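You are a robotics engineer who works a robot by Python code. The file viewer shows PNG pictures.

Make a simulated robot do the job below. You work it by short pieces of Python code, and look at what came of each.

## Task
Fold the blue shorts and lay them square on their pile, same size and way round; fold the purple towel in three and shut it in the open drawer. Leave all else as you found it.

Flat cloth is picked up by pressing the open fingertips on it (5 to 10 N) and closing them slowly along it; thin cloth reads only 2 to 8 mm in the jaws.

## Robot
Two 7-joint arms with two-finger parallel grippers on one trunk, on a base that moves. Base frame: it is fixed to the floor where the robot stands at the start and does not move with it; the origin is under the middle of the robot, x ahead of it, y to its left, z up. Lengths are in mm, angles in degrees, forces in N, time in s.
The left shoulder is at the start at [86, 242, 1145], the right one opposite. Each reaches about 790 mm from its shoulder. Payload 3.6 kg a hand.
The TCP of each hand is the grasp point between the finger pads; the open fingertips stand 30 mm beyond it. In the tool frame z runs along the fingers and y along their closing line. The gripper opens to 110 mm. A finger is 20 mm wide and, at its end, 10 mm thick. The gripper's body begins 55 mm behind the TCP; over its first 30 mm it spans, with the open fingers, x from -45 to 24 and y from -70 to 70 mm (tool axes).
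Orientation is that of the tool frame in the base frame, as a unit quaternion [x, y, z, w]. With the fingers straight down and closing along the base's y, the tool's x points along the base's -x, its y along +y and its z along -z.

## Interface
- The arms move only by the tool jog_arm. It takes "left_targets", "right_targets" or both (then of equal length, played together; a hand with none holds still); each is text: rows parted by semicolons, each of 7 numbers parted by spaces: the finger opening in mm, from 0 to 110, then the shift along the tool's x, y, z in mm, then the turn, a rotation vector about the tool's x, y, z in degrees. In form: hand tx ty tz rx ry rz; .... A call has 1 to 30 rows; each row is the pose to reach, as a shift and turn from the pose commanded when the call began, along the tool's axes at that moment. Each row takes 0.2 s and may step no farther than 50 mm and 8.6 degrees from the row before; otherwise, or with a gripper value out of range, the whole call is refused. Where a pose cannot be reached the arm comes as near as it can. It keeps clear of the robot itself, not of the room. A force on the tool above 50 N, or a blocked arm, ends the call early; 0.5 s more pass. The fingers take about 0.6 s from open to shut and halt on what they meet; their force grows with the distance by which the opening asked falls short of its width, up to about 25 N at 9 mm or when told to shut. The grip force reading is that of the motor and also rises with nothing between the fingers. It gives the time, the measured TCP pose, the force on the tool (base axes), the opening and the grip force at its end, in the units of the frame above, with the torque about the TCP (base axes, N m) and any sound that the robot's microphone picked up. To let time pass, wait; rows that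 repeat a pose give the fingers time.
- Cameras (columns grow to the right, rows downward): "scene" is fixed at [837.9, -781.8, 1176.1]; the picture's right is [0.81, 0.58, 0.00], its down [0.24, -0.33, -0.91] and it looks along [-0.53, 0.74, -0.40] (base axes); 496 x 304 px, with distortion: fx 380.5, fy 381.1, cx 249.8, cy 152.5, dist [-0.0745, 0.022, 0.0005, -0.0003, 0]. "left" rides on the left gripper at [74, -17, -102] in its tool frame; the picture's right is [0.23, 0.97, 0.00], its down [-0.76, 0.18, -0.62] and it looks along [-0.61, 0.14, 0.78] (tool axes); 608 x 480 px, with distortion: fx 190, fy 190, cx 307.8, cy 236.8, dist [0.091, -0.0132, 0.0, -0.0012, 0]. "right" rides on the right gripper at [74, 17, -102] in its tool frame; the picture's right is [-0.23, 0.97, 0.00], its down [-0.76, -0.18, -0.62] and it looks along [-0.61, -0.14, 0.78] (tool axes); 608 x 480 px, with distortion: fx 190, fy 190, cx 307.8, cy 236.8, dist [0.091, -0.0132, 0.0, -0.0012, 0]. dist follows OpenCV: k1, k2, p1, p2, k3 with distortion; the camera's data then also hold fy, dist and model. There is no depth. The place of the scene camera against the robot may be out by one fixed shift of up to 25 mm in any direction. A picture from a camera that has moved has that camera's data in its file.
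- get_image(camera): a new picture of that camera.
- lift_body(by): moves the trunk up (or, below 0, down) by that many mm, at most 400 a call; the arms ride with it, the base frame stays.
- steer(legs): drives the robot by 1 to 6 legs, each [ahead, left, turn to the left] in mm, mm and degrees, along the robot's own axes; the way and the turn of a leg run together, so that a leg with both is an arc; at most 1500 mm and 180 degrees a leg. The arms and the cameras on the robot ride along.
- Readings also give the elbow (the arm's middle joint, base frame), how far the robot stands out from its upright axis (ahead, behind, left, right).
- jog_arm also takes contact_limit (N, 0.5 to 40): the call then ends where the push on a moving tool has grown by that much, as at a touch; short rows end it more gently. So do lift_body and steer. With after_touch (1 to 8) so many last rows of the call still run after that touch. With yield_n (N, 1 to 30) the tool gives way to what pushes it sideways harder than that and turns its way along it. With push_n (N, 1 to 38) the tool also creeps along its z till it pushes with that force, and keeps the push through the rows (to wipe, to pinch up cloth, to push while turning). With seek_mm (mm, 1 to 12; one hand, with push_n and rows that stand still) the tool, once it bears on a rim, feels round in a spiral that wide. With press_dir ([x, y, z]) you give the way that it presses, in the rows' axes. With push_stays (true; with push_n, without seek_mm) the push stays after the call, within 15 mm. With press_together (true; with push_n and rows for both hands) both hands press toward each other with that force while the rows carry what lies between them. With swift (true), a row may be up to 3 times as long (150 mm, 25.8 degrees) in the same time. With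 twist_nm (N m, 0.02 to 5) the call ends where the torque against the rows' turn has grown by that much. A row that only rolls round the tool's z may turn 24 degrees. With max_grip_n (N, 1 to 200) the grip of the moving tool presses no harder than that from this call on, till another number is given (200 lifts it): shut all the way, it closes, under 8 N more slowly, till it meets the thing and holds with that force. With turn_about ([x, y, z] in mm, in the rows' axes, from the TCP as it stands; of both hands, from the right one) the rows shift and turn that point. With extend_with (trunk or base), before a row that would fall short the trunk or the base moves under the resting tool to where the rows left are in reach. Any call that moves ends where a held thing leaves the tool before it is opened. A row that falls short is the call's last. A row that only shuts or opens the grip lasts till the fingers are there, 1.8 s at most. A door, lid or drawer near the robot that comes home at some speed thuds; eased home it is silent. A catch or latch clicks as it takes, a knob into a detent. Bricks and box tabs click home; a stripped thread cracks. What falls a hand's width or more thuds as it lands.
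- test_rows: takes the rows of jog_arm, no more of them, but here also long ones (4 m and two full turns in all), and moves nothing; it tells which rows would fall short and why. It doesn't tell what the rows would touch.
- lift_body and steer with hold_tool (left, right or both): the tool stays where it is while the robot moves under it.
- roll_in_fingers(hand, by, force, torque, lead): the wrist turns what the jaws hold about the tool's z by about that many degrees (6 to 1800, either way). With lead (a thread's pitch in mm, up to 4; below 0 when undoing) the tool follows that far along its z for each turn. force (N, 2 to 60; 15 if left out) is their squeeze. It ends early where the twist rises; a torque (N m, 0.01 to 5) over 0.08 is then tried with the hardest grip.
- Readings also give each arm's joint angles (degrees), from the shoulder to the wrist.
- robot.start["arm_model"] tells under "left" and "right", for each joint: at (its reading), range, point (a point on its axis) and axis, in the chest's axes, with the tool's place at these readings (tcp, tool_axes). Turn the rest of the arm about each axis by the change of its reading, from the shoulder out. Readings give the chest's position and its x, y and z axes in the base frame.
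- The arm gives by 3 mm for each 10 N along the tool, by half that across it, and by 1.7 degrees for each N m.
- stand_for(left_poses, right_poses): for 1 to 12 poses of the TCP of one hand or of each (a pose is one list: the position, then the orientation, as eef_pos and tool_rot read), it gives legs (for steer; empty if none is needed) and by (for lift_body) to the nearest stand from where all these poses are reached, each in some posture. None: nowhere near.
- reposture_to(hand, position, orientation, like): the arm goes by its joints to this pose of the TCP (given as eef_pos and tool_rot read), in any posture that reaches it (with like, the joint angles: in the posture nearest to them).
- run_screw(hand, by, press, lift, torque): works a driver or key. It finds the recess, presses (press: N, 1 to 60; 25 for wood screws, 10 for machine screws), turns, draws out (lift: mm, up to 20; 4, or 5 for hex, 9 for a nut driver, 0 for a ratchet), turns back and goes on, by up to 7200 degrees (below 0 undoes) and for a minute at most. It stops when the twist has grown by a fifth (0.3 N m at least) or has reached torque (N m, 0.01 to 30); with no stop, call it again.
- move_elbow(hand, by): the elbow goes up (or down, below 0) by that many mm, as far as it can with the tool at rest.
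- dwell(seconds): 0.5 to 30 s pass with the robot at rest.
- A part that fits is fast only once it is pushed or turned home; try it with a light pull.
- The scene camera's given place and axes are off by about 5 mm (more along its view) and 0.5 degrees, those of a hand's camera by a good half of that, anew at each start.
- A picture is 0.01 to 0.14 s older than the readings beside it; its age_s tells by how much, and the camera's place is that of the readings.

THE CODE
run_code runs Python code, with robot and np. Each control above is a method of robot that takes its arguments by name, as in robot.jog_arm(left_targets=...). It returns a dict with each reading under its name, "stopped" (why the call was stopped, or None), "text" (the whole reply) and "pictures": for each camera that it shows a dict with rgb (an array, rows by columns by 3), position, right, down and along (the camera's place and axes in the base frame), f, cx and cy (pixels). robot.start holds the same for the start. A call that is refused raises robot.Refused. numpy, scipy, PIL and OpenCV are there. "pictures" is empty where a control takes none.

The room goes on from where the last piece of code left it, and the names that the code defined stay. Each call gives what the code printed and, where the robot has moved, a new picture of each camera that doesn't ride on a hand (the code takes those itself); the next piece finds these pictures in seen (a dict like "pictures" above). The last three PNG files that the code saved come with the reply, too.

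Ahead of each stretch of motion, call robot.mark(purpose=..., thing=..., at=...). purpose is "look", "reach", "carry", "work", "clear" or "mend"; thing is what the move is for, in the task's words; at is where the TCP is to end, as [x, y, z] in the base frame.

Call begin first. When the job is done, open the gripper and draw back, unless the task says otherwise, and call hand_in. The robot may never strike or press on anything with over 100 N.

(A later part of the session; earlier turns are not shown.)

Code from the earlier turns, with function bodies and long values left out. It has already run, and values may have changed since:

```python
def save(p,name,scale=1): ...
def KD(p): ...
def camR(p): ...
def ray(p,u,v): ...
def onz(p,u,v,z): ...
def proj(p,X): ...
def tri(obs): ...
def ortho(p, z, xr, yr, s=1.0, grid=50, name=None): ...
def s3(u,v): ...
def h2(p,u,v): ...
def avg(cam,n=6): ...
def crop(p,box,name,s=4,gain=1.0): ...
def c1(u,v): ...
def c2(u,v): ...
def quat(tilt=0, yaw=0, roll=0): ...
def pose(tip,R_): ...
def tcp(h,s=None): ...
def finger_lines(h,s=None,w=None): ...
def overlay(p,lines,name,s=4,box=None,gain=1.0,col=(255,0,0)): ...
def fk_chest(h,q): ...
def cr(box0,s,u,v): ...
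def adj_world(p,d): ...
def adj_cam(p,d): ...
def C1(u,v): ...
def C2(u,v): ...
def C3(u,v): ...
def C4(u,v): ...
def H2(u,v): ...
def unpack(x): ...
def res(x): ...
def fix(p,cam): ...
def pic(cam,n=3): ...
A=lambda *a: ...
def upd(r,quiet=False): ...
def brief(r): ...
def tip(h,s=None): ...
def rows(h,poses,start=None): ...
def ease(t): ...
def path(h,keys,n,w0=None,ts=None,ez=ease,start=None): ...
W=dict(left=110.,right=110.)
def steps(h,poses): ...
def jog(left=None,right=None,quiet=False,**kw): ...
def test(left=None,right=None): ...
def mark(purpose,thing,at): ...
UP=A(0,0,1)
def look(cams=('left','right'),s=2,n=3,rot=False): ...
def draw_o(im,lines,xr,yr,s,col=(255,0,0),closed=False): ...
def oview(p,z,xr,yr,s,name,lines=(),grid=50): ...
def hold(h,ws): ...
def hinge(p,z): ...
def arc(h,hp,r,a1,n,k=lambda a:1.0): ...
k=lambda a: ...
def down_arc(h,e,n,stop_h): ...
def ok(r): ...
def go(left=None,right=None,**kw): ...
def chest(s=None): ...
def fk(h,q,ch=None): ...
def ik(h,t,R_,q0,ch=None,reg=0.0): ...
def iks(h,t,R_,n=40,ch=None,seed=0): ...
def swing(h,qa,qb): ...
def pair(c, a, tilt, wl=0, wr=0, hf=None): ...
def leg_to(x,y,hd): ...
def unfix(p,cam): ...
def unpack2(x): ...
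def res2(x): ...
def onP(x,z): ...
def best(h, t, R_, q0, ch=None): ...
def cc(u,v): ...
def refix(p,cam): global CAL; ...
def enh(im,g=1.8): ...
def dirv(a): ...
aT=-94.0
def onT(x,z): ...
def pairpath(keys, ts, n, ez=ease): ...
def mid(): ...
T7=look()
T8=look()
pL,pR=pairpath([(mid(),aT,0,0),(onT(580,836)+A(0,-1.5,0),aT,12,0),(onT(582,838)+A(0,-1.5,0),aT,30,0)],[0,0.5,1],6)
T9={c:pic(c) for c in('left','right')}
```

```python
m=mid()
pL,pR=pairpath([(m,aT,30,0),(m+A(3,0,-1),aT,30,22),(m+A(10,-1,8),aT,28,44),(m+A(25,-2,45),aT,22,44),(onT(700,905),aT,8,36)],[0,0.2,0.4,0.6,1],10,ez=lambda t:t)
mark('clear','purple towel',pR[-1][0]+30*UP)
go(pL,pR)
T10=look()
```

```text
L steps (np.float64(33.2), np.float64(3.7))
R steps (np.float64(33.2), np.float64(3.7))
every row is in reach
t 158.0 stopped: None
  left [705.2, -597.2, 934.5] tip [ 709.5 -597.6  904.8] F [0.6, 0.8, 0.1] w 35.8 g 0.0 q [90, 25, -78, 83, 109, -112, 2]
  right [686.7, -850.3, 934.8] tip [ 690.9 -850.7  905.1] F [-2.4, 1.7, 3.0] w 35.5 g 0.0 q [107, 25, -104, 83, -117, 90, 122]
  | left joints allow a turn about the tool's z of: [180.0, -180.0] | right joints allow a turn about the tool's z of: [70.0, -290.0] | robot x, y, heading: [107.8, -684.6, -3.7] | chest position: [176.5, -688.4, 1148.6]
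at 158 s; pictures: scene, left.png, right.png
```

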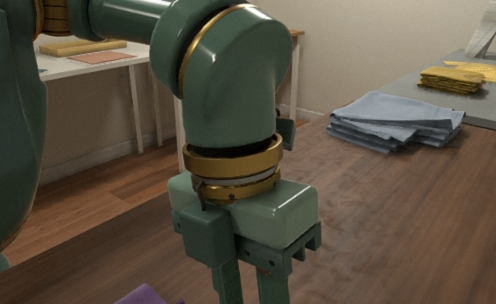

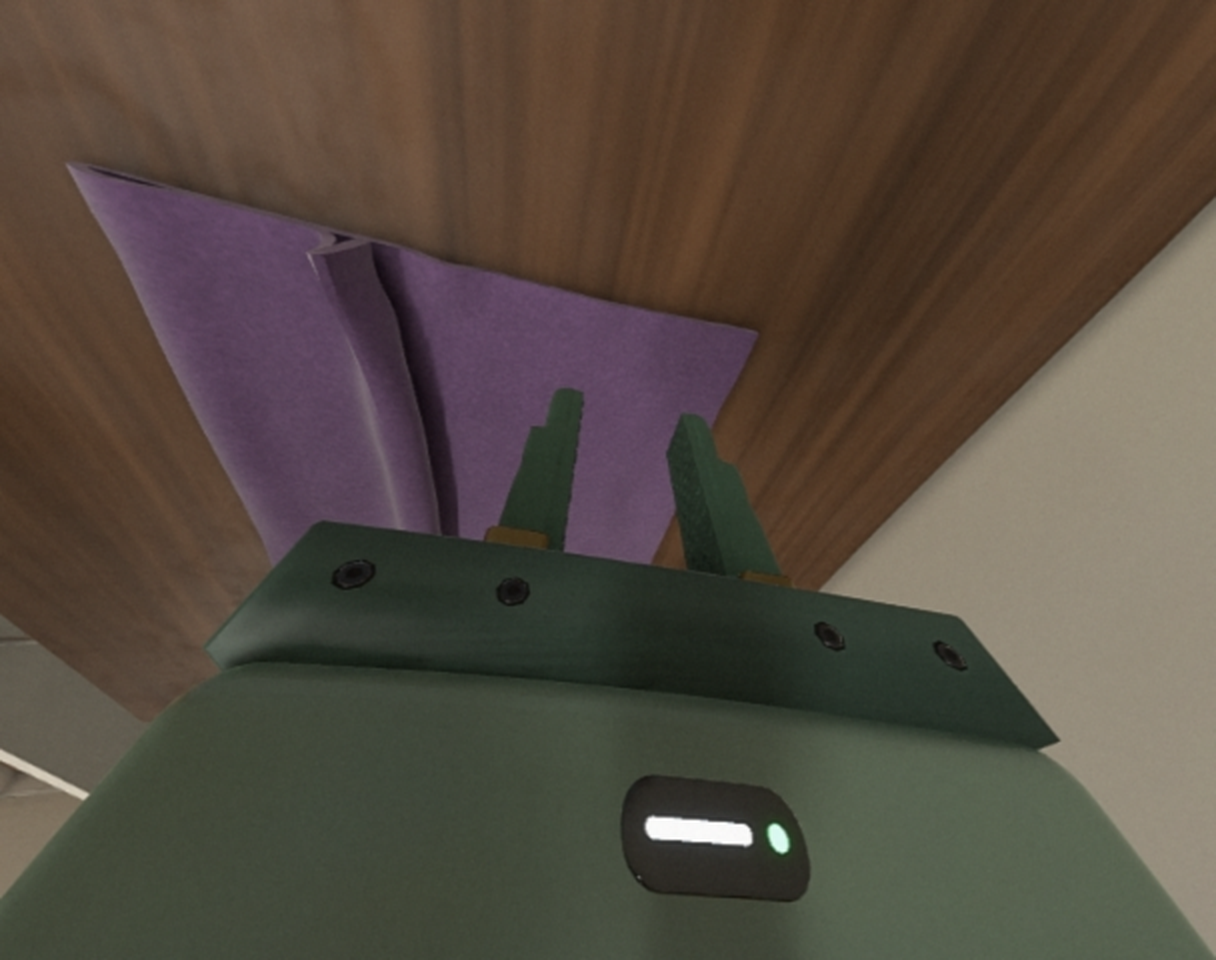

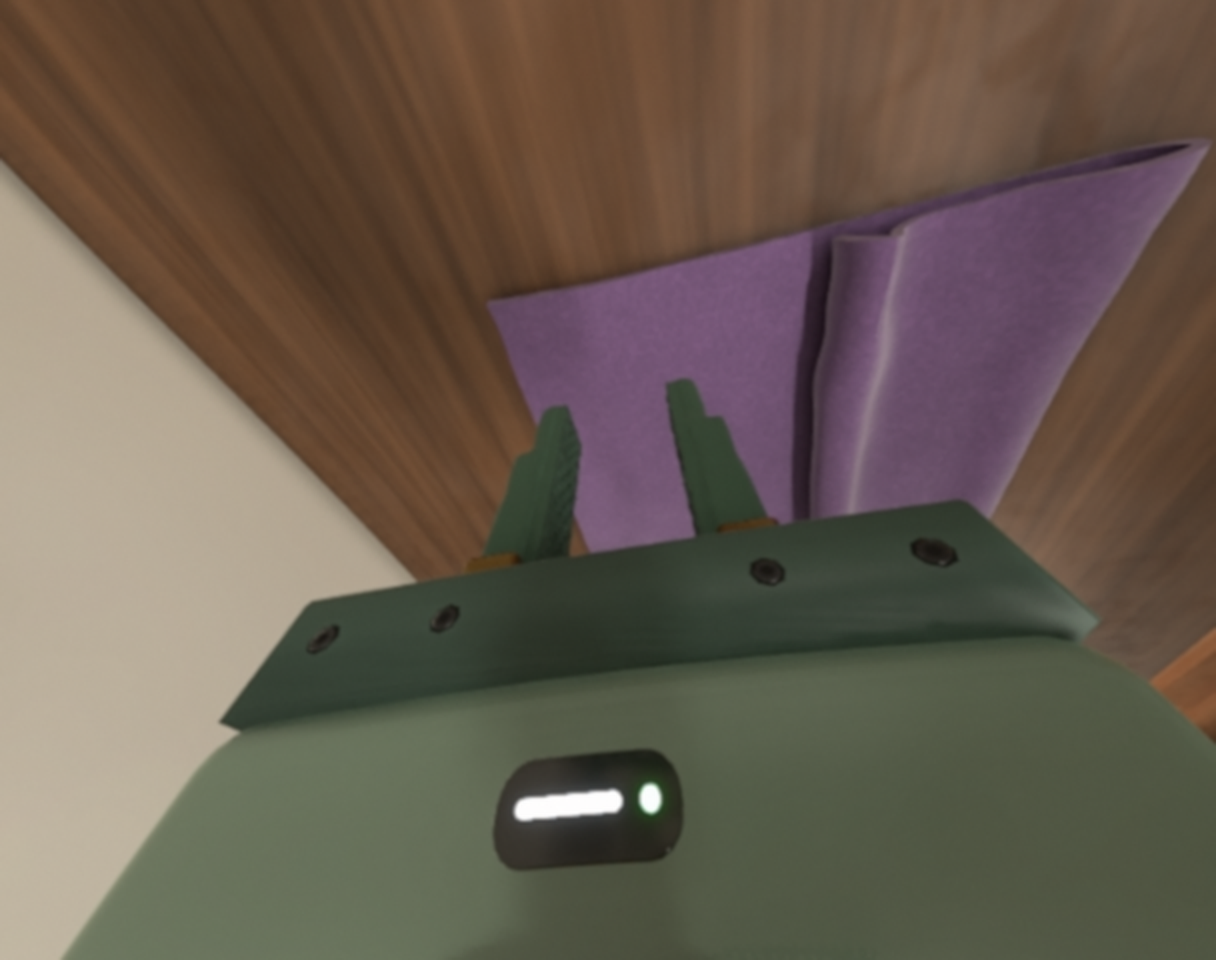

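```python
oview(T10['left'],804,(450,850),(-920,-520),2.3,'o_l.png')
oview(T10['right'],802,(450,850),(-920,-520),2.3,'o_r.png')
crop(T10['left'],(130,100,250,200),'c1.png',9,1.8)
```

```text
at 158 s; pictures: o_l.png, o_r.png, c1.png
```

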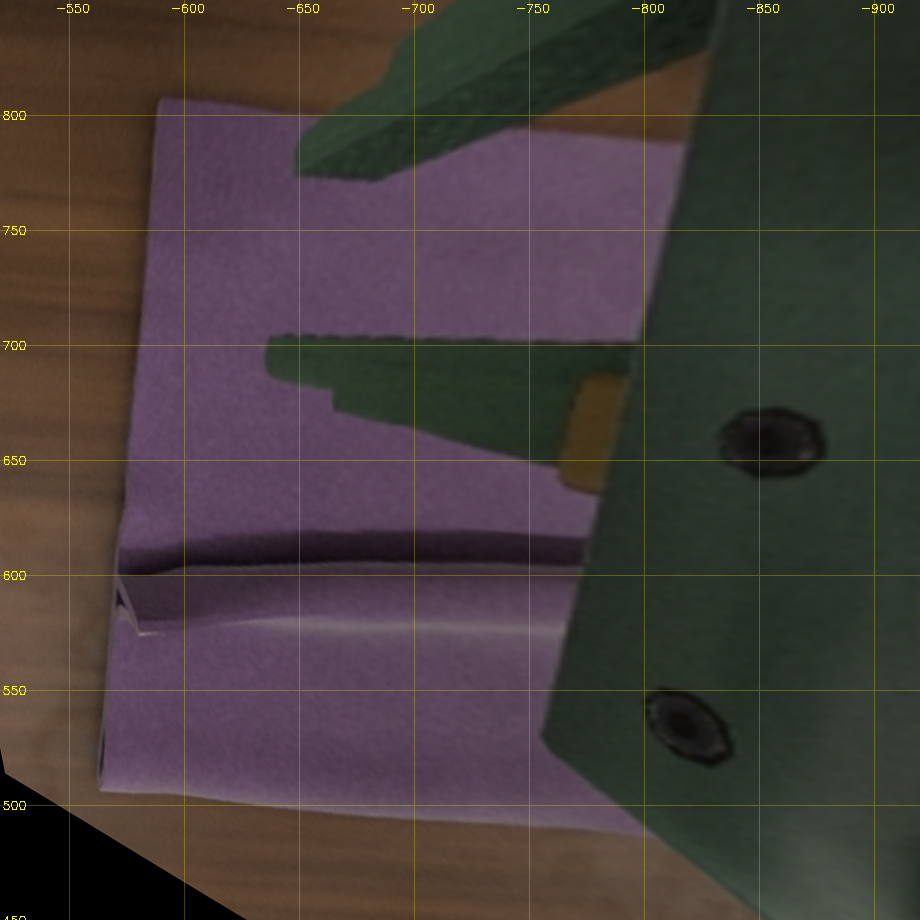

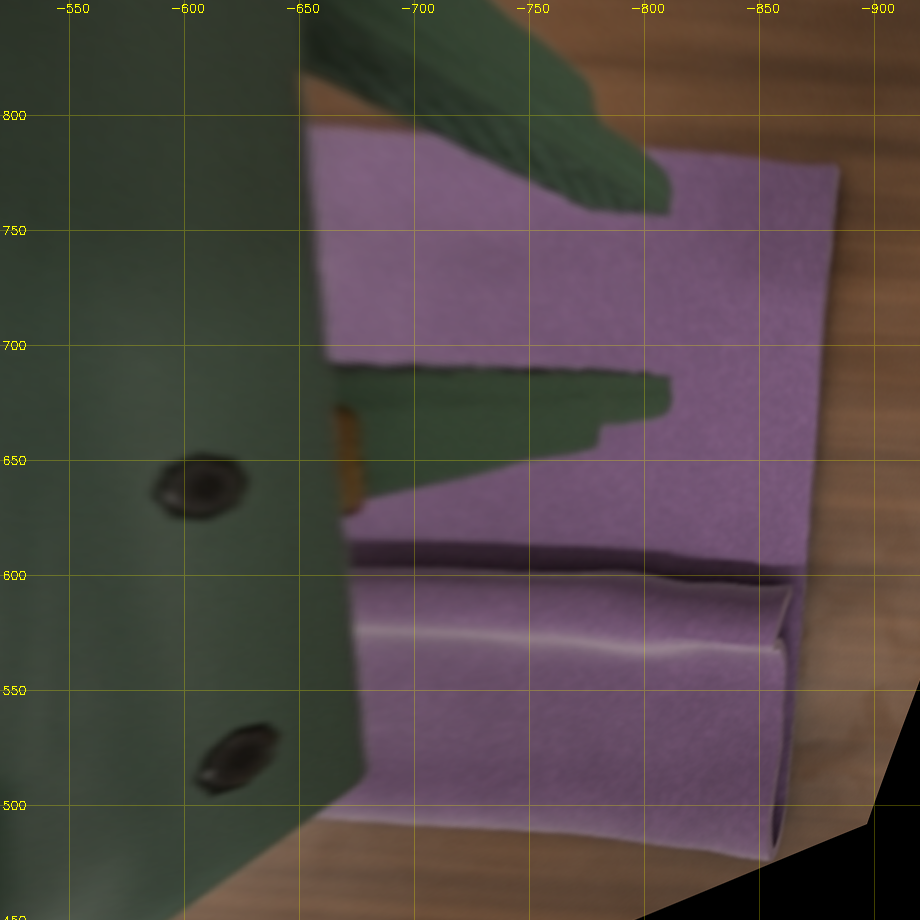

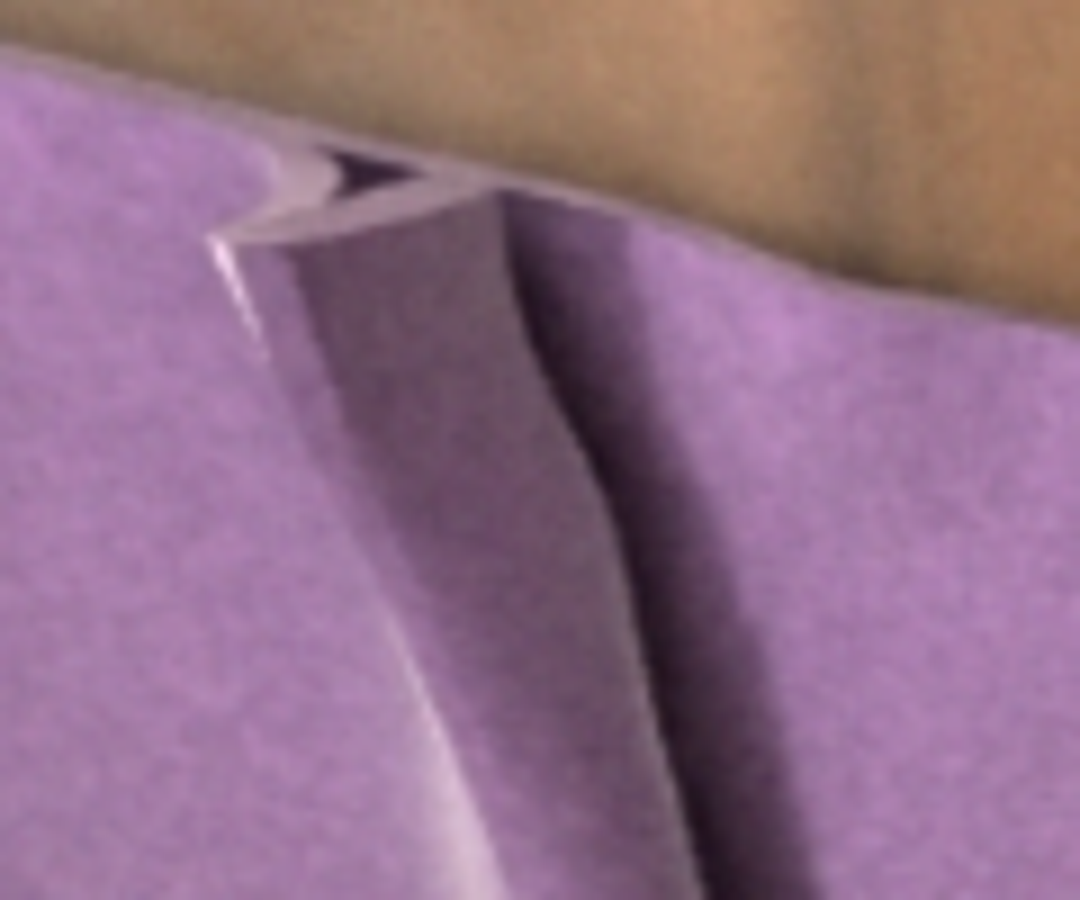

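```python
RLt,RRt=quat(0,-4,-90),quat(0,-4,90)
sL=A(582,-600,808); sR=A(576,-838,805)
W.update(left=36,right=36)
pL=path('left',[(sL+45*UP,RLt,22),(sL+3*UP,RLt,22)],11,ts=[0.7,1]); pR=path('right',[(sR+45*UP,RRt,22),(sR+3*UP,RRt,22)],11,ts=[0.7,1])
mark('mend','purple towel',sR+30*UP)
go(pL,pR)
jog(hold('left',[22]*4),hold('right',[22]*4),push_n=6.5)
T11={c:pic(c) for c in('left','right')}
crop(T11['left'],(200,130,400,250),'c1.png',5,1.7); crop(T11['right'],(220,130,420,250),'c2.png',5,1.5)
```

```text
L steps (np.float64(24.3), np.float64(1.3))
R steps (np.float64(22.2), np.float64(1.3))
every row is in reach
t 160.6 stopped: None
  left [581.5, -600.2, 845.8] tip [ 581.7 -600.3  815.8] F [0.5, -0.5, 10.8] w 22.9 g 0.0 q [80, 32, -84, 105, 106, -108, 16]
  right [575.7, -838.6, 838.4] tip [ 575.8 -838.6  808.4] F [-2.1, 2.4, 5.1] w 22.9 g 0.4 q [97, 30, -107, 102, -122, 86, 138]
  | left joints allow a turn about the tool's z of: [200.0, -160.0] | right joints allow a turn about the tool's z of: [60.0, -320.0] | robot x, y, heading: [107.8, -684.6, -3.7] | chest position: [175.1, -688.4, 1149.0]
t 161.5 stopped: None
  left [581.4, -599.4, 846.7] tip [ 581.6 -599.5  816.7] F [0.2, -0.3, 7.2] w 22.9 g 0.1 q [80, 32, -84, 105, 106, -108, 17]
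  right [575.8, -838.5, 837.8] tip [ 575.9 -838.5  807.8] F [-2.5, 2.5, 5.6] w 22.9 g 0.5 q [97, 30, -107, 102, -122, 86, 138]
  | left joints allow a turn about the tool's z of: [210.0, -160.0] | right joints allow a turn about the tool's z of: [60.0, -320.0] | robot x, y, heading: [107.8, -684.6, -3.7] | chest position: [175.3, -688.3, 1148.8]
at 162 s; pictures: scene, c1.png, c2.png
```

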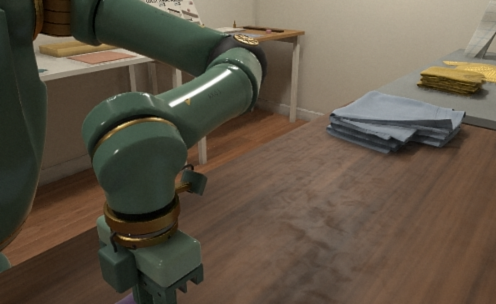

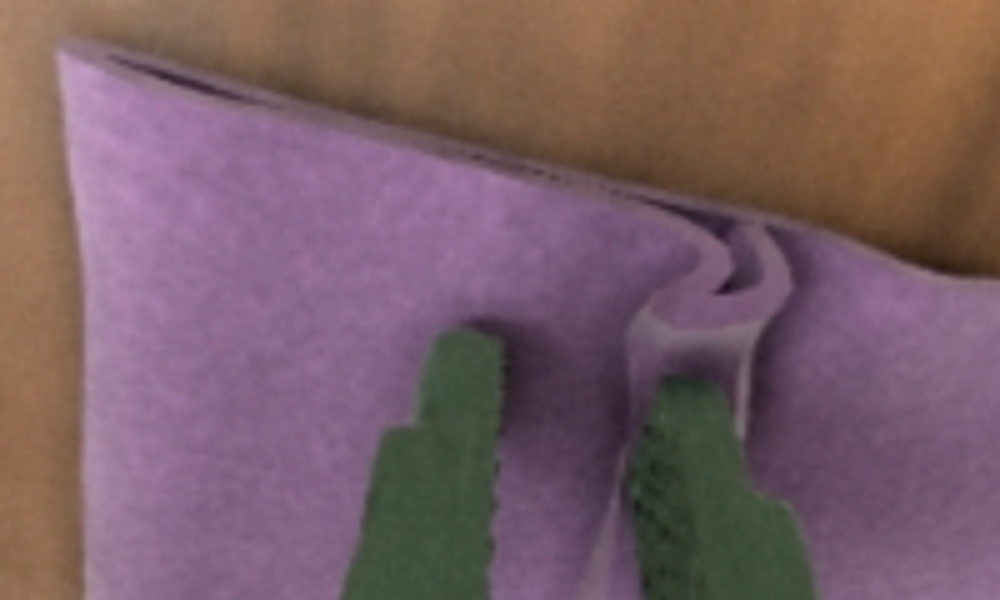

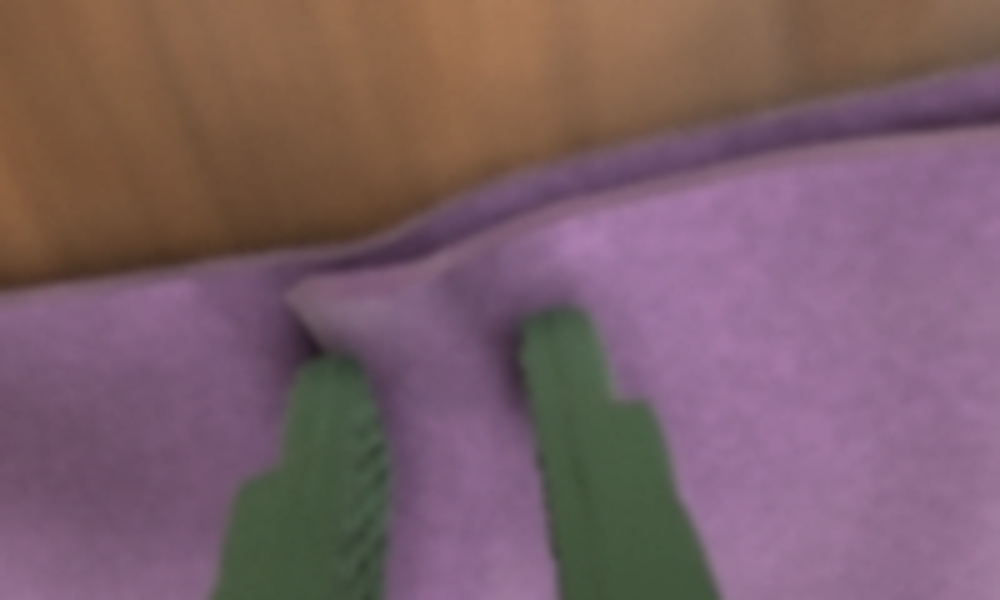

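```python
crop(T11['right'],(200,90,520,290),'c2.png',4,1.5); crop(T11['left'],(150,110,470,300),'c1.png',4,1.7)
oview(T11['right'],808,(450,700),(-900,-760),4,'o_r.png',finger_lines('right'),grid=20);
```

```text
at 162 s; pictures: c2.png, c1.png, o_r.png
```

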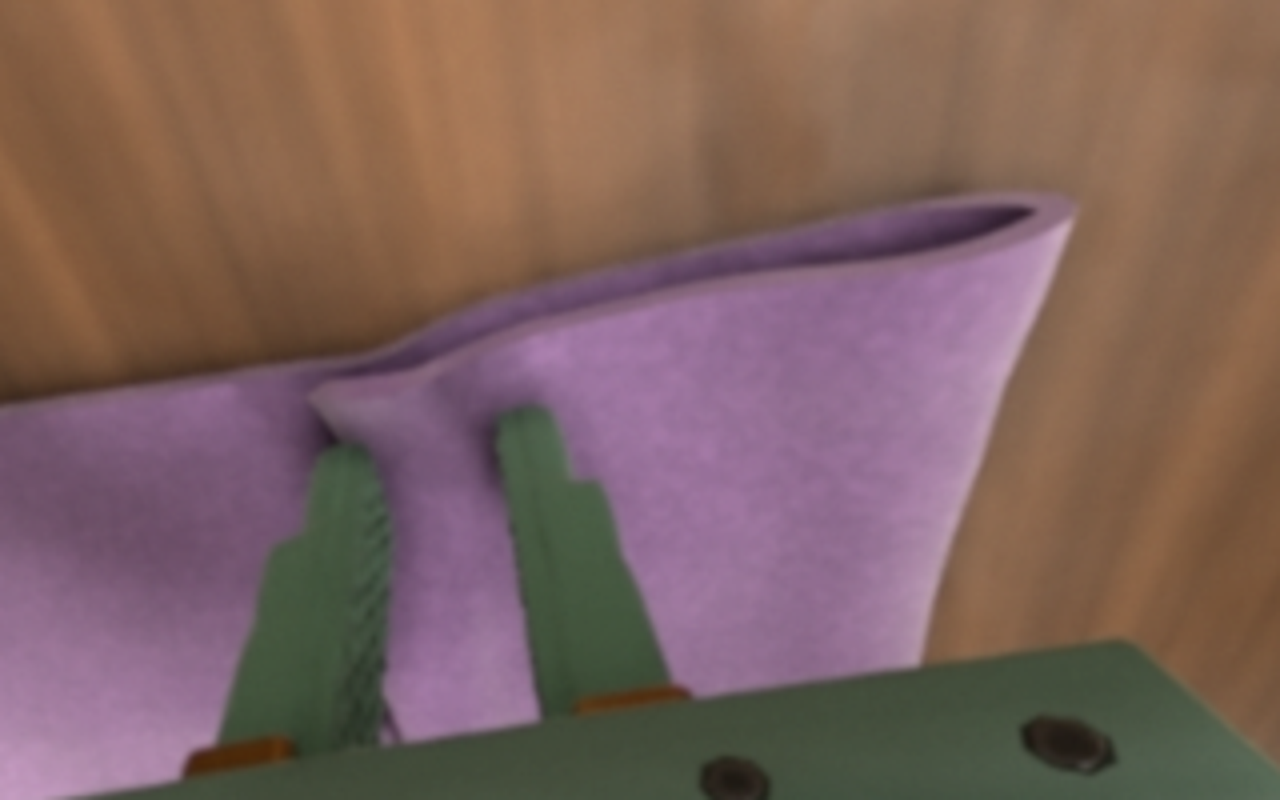

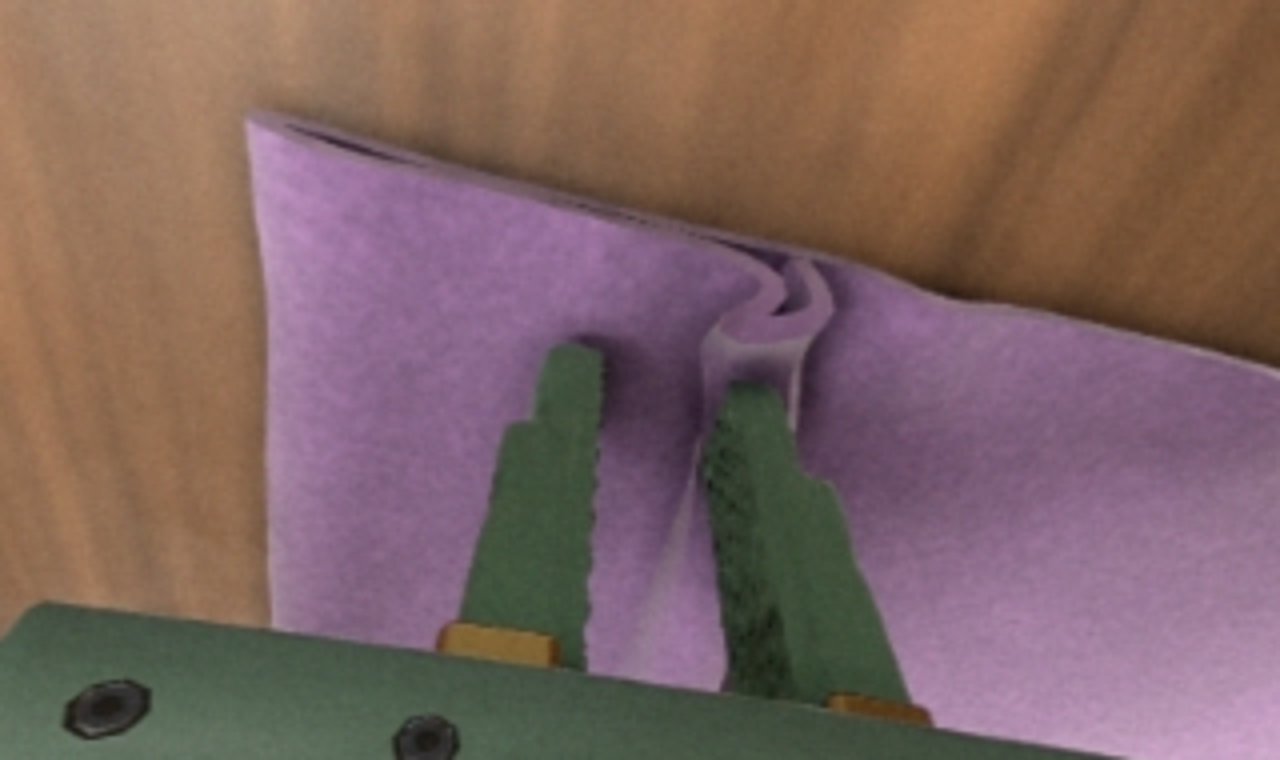

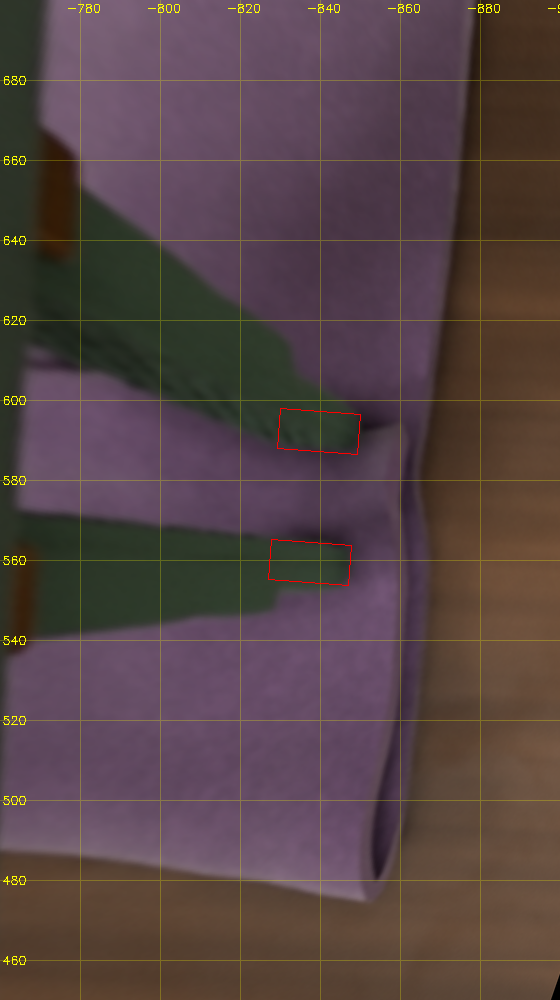

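```python
aL,aR=tip('left'),tip('right')
pL=path('left',[(aL+A(4,0,28),RLt,30)],4); pR=path('right',[(aR+A(10,0,40),RRt,30)],4)
go(pL,pR)
T12={c:pic(c) for c in('left','right')}
crop(T12['right'],(200,90,520,290),'c2.png',4,1.5); crop(T12['left'],(150,110,470,300),'c1.png',4,1.7)
oview(T12['left'],808,(480,700),(-720,-540),4,'o_l.png',finger_lines('left'),grid=20);
```

```text
L steps (np.float64(8.4), np.float64(0.1))
R steps (np.float64(12.2), np.float64(0.1))
every row is in reach
t 162.7 stopped: None
  left [585.5, -600.0, 872.9] tip [ 585.4 -599.7  842.9] F [0.3, 0.7, -0.2] w 29.9 g 0.0 q [84, 32, -84, 105, 112, -111, 18]
  right [585.7, -838.5, 877.3] tip [ 585.8 -838.5  847.3] F [-2.7, 2.0, 3.1] w 29.9 g 0.1 q [101, 31, -105, 102, -119, 90, 135]
  | left joints allow a turn about the tool's z of: [210.0, -160.0] | right joints allow a turn about the tool's z of: [60.0, -310.0] | robot x, y, heading: [107.8, -684.6, -3.7] | chest position: [175.9, -688.3, 1148.7]
at 163 s; pictures: scene, c2.png, c1.png, o_l.png
```

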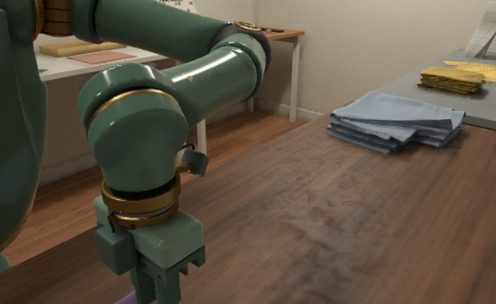

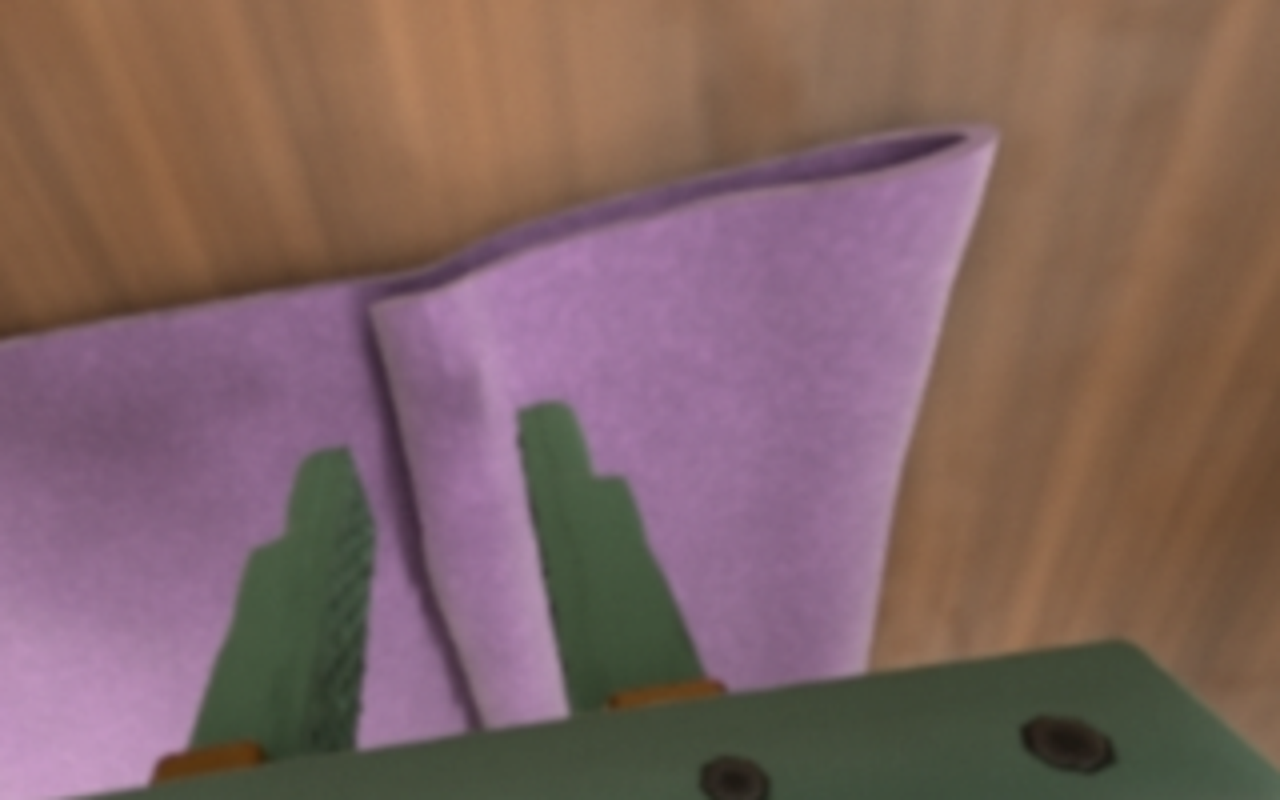

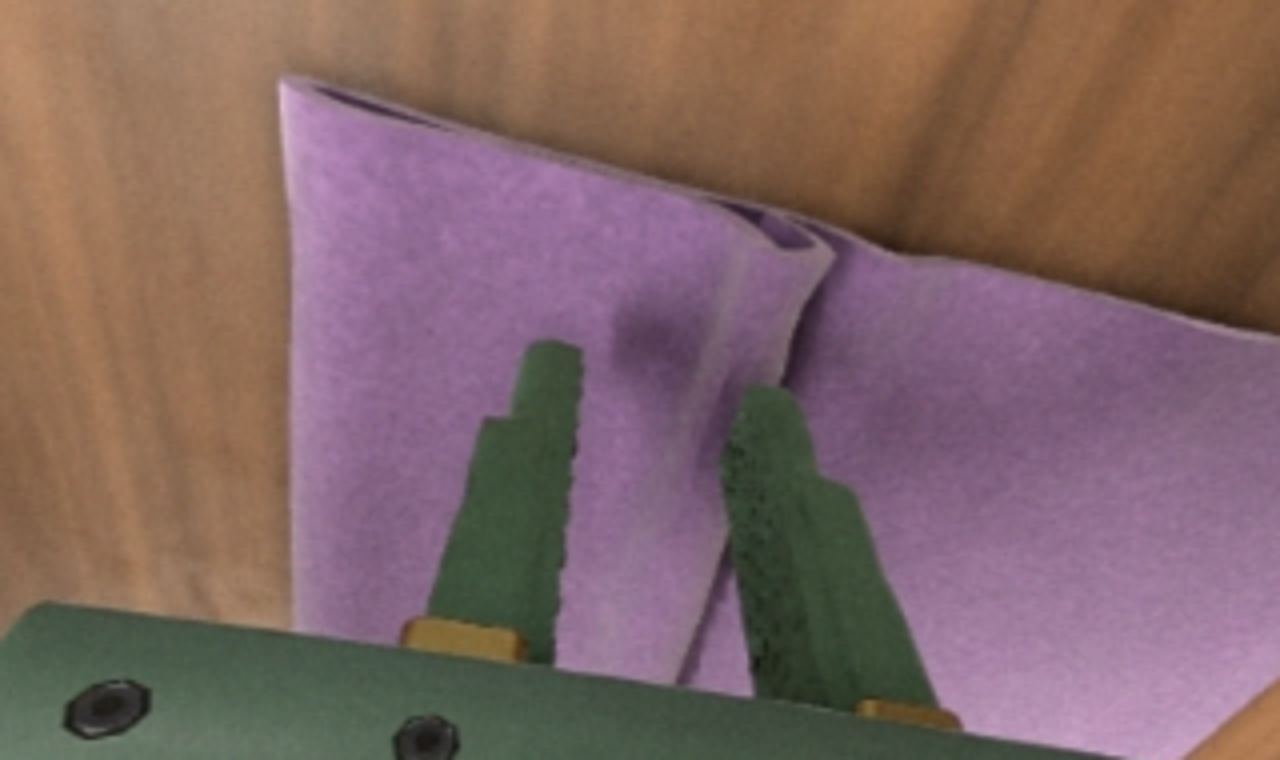

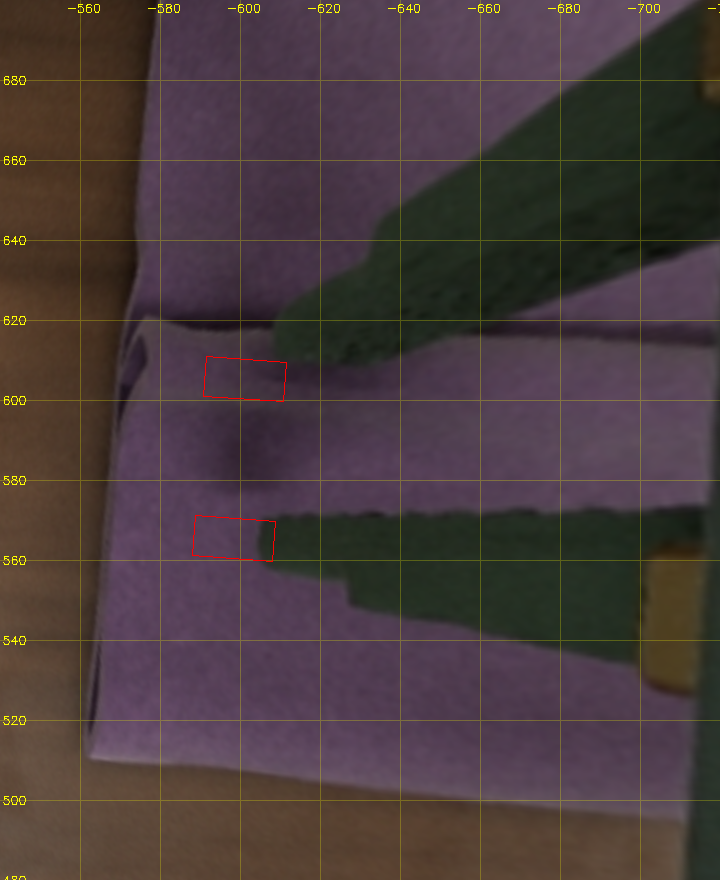

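```python
mark('reach','purple towel',A(755,-862,832))
lg=leg_to(133,-698,-3.7); print(lg)
upd(robot.steer(legs=[lg]))
aT=-95.8; fT=dirv(aT+90); rT=dirv(aT); RLt,RRt=quat(0,aT+90,-90),quat(0,aT+90,90)
cC=A(809,-590,803); cD=A(779,-883,801)
gC=cC+20*rT-25*fT; gD=cD-20*rT-25*fT
W.update(left=30,right=30)
go(path('left',[(gC+50*UP,RLt,34)],8),path('right',[(gD+50*UP,RRt,34)],8))
T13={c:pic(c) for c in('left','right')}
fl=finger_lines('left')+finger_lines('right')
oview(T13['left'],803,(480,850),(-760,-540),2.6,'o_l.png',fl,grid=20)
oview(T13['right'],801,(450,820),(-920,-700),2.6,'o_r.png',fl,grid=20);
```

```text
[np.float64(26.0), np.float64(-11.7), 0.0]
t 163.8 stopped: None
  left [611.4, -613.0, 873.1] tip [ 611.3 -612.7  843.1] F [0.6, 0.5, 0.0] w 29.9 g 0.0 q [84, 32, -84, 105, 112, -111, 18]
  right [611.8, -851.8, 877.5] tip [ 611.9 -851.8  847.5] F [-2.8, 2.0, 3.4] w 29.9 g 0.0 q [101, 31, -105, 102, -119, 90, 135]
  | robot x, y, heading: [139.5, -694.7, -3.9] | chest position: [201.7, -701.3, 1148.8]
L steps (np.float64(26.4), np.float64(0.3))
R steps (np.float64(22.3), np.float64(0.3))
every row is in reach
t 165.9 stopped: None
  left [782.3, -607.5, 882.6] tip [ 782.2 -607.5  852.6] F [0.5, 0.7, 0.3] w 33.9 g 0.0 q [87, 12, -75, 50, 108, -110, -20]
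  right [755.9, -860.4, 881.0] tip [ 755.9 -860.4  851. ] F [-2.4, 2.0, 3.2] w 33.3 g 0.1 q [99, 13, -104, 54, -110, 92, 105]
  | left joints allow a turn about the tool's z of: [150.0, -200.0] | right joints allow a turn about the tool's z of: [70.0, -270.0] | robot x, y, heading: [139.5, -694.7, -3.9] | chest position: [202.2, -701.9, 1148.9]
at 166 s; pictures: scene, o_l.png, o_r.png
```

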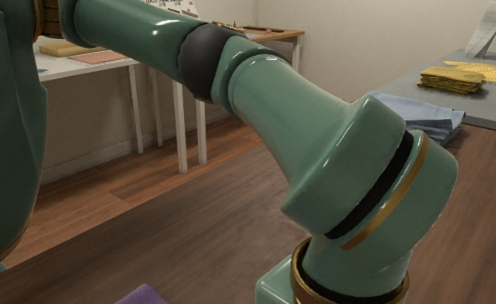

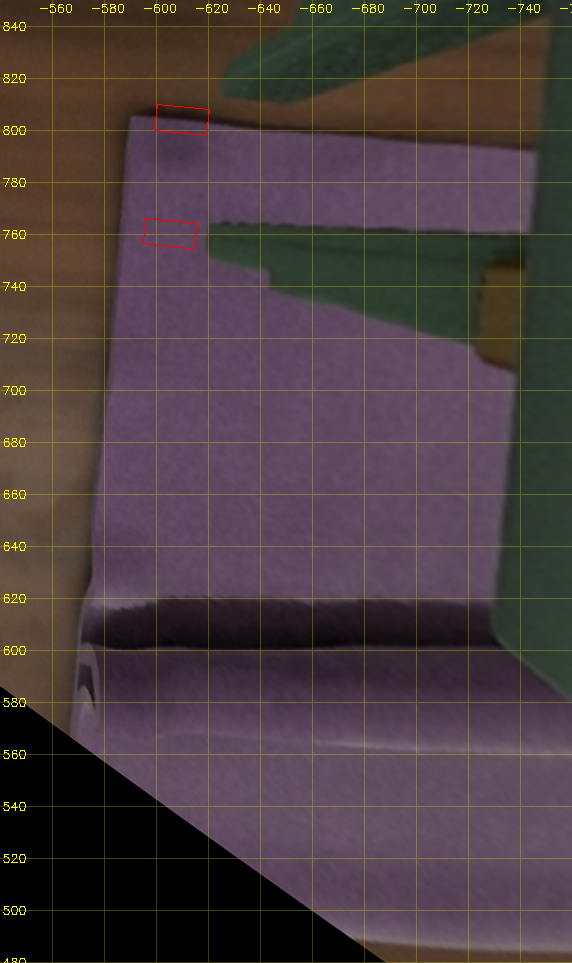

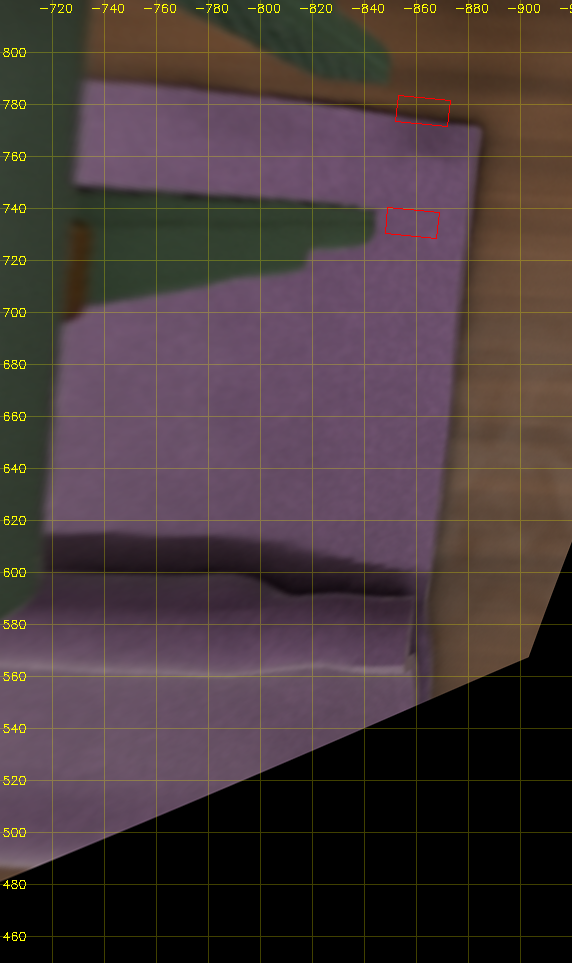

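```python
crop(T13['left'],(0,40,320,280),'c1.png',4,1.7); crop(T13['right'],(290,30,608,270),'c2.png',4,1.5)
```

```text
at 166 s; pictures: c1.png, c2.png
```

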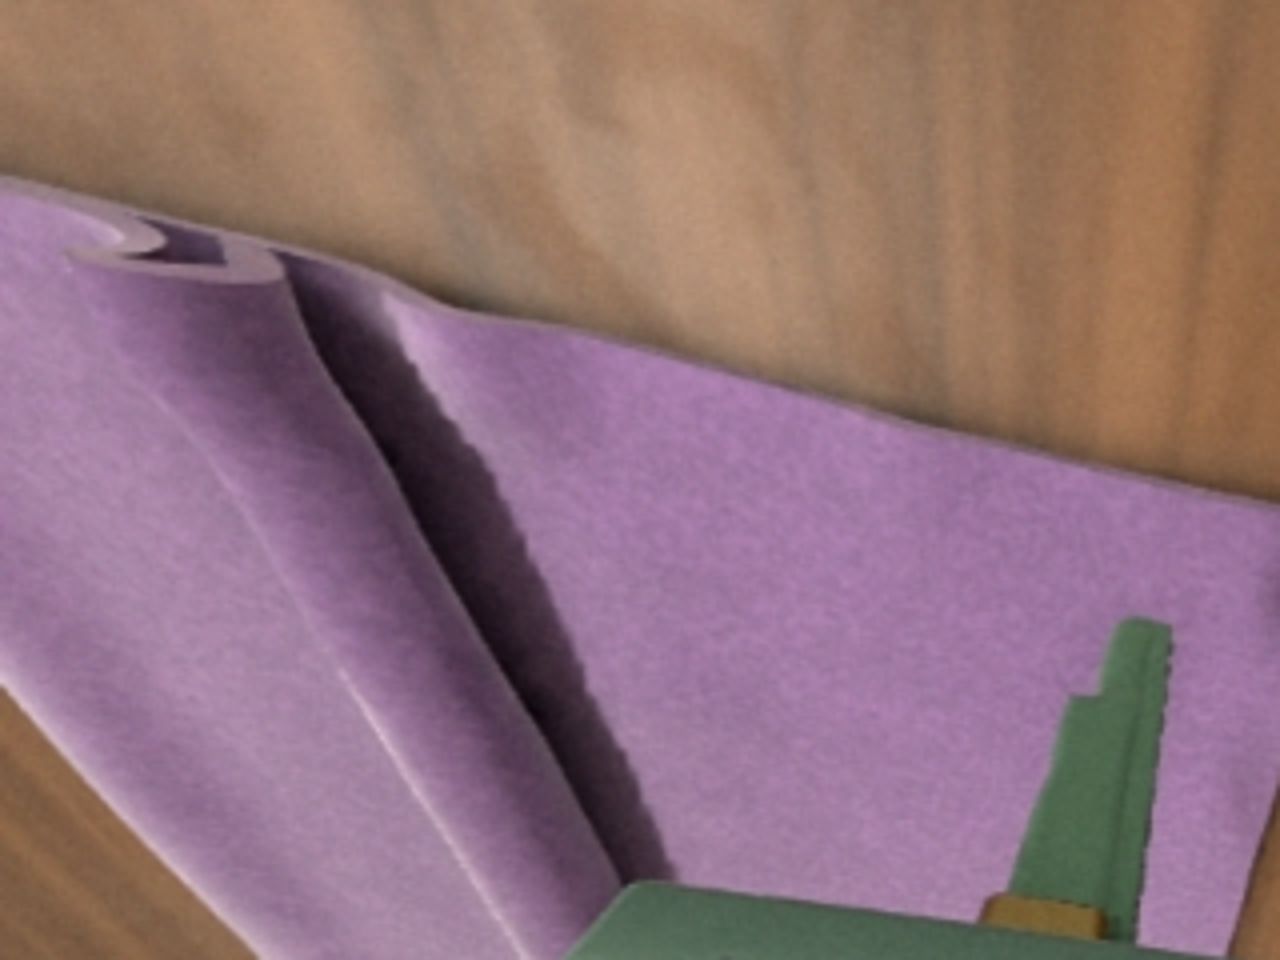

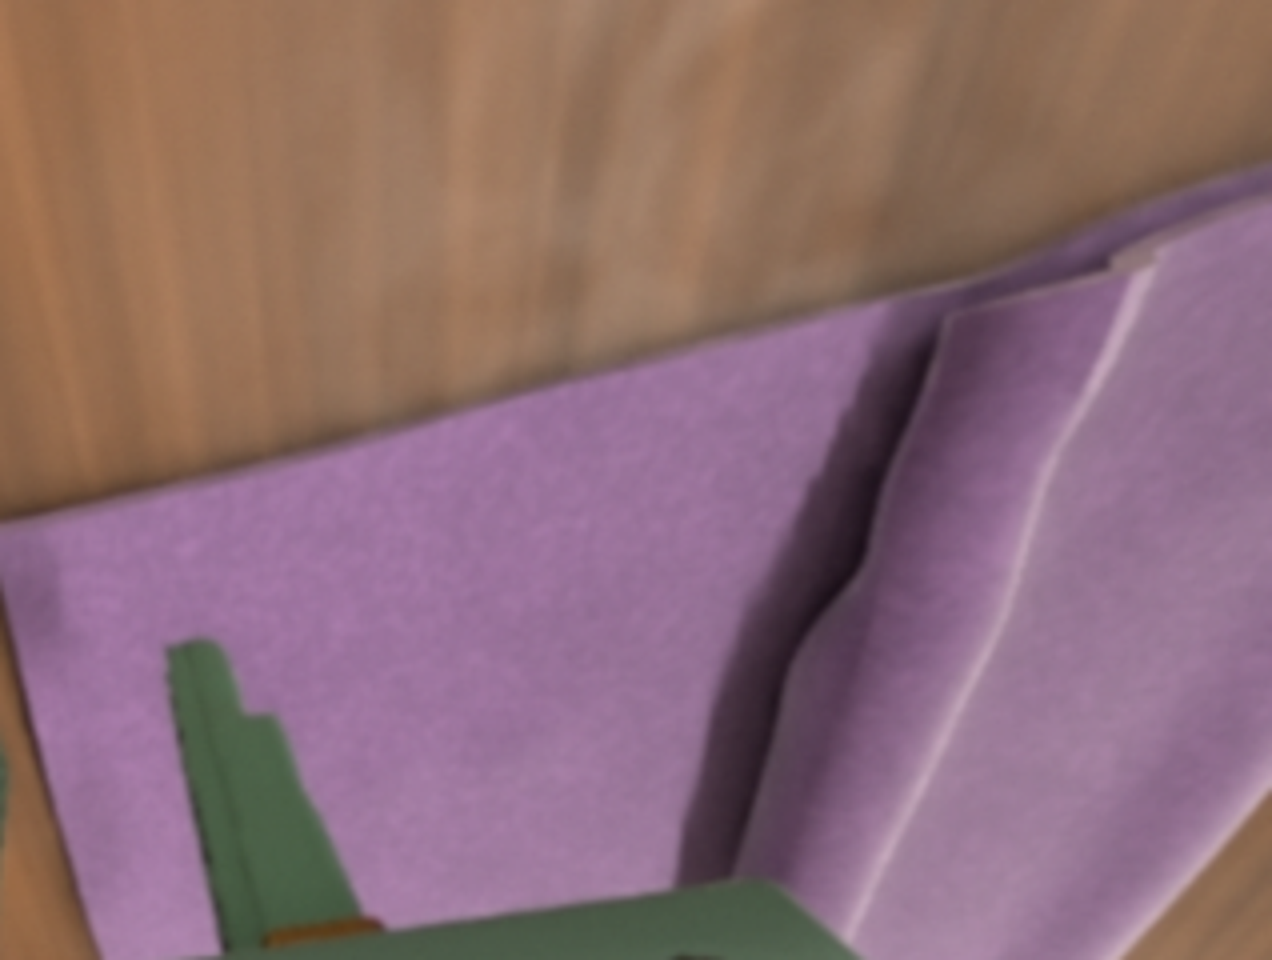

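```python
def straddle(y0,xn,xf,z,R_):
    # inner faces of near and far finger at xn, xf (along fT), on the line through (600,y0)
    p=A(600,y0,z)+fT*((xn+xf)/2-600); return (p,R_,xf-xn)
yL,yR=-600,-755
kL=straddle(yL,556,632,817,RLt); kR=straddle(yR,548,624,813,RRt)
up=lambda k,d:(k[0]+d*UP,k[1],k[2])
mark('mend','purple towel',kR[0]+30*UP)
go(path('left',[up(kL,45),kL],11,ts=[0.7,1]),path('right',[up(kR,45),kR],11,ts=[0.7,1]))
def close_look():
    T={c:pic(c) for c in('left','right')}
    crop(T['left'],(170,110,450,290),'c1.png',4,1.7); crop(T['right'],(170,100,450,280),'c2.png',4,1.5); return T
T14=close_look()
```

```text
L steps (np.float64(36.0), np.float64(0.0))
R steps (np.float64(38.3), np.float64(0.0))
every row is in reach
t 168.7 stopped: None
  left [594.8, -599.3, 846.1] tip [ 594.8 -599.2  816.1] F [0.3, 0.8, -0.1] w 75.8 g 0.0 q [80, 35, -85, 109, 106, -108, 16]
  right [586.6, -753.5, 843.1] tip [ 586.5 -753.5  813.1] F [-2.6, 2.1, 3.5] w 76.2 g 0.1 q [95, 16, -104, 97, -123, 90, 149]
  | left joints allow a turn about the tool's z of: [210.0, -160.0] | right joints allow a turn about the tool's z of: [50.0, -330.0] | robot x, y, heading: [139.5, -694.7, -3.9] | chest position: [202.1, -701.9, 1148.9]
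at 169 s; pictures: scene, c1.png, c2.png
```

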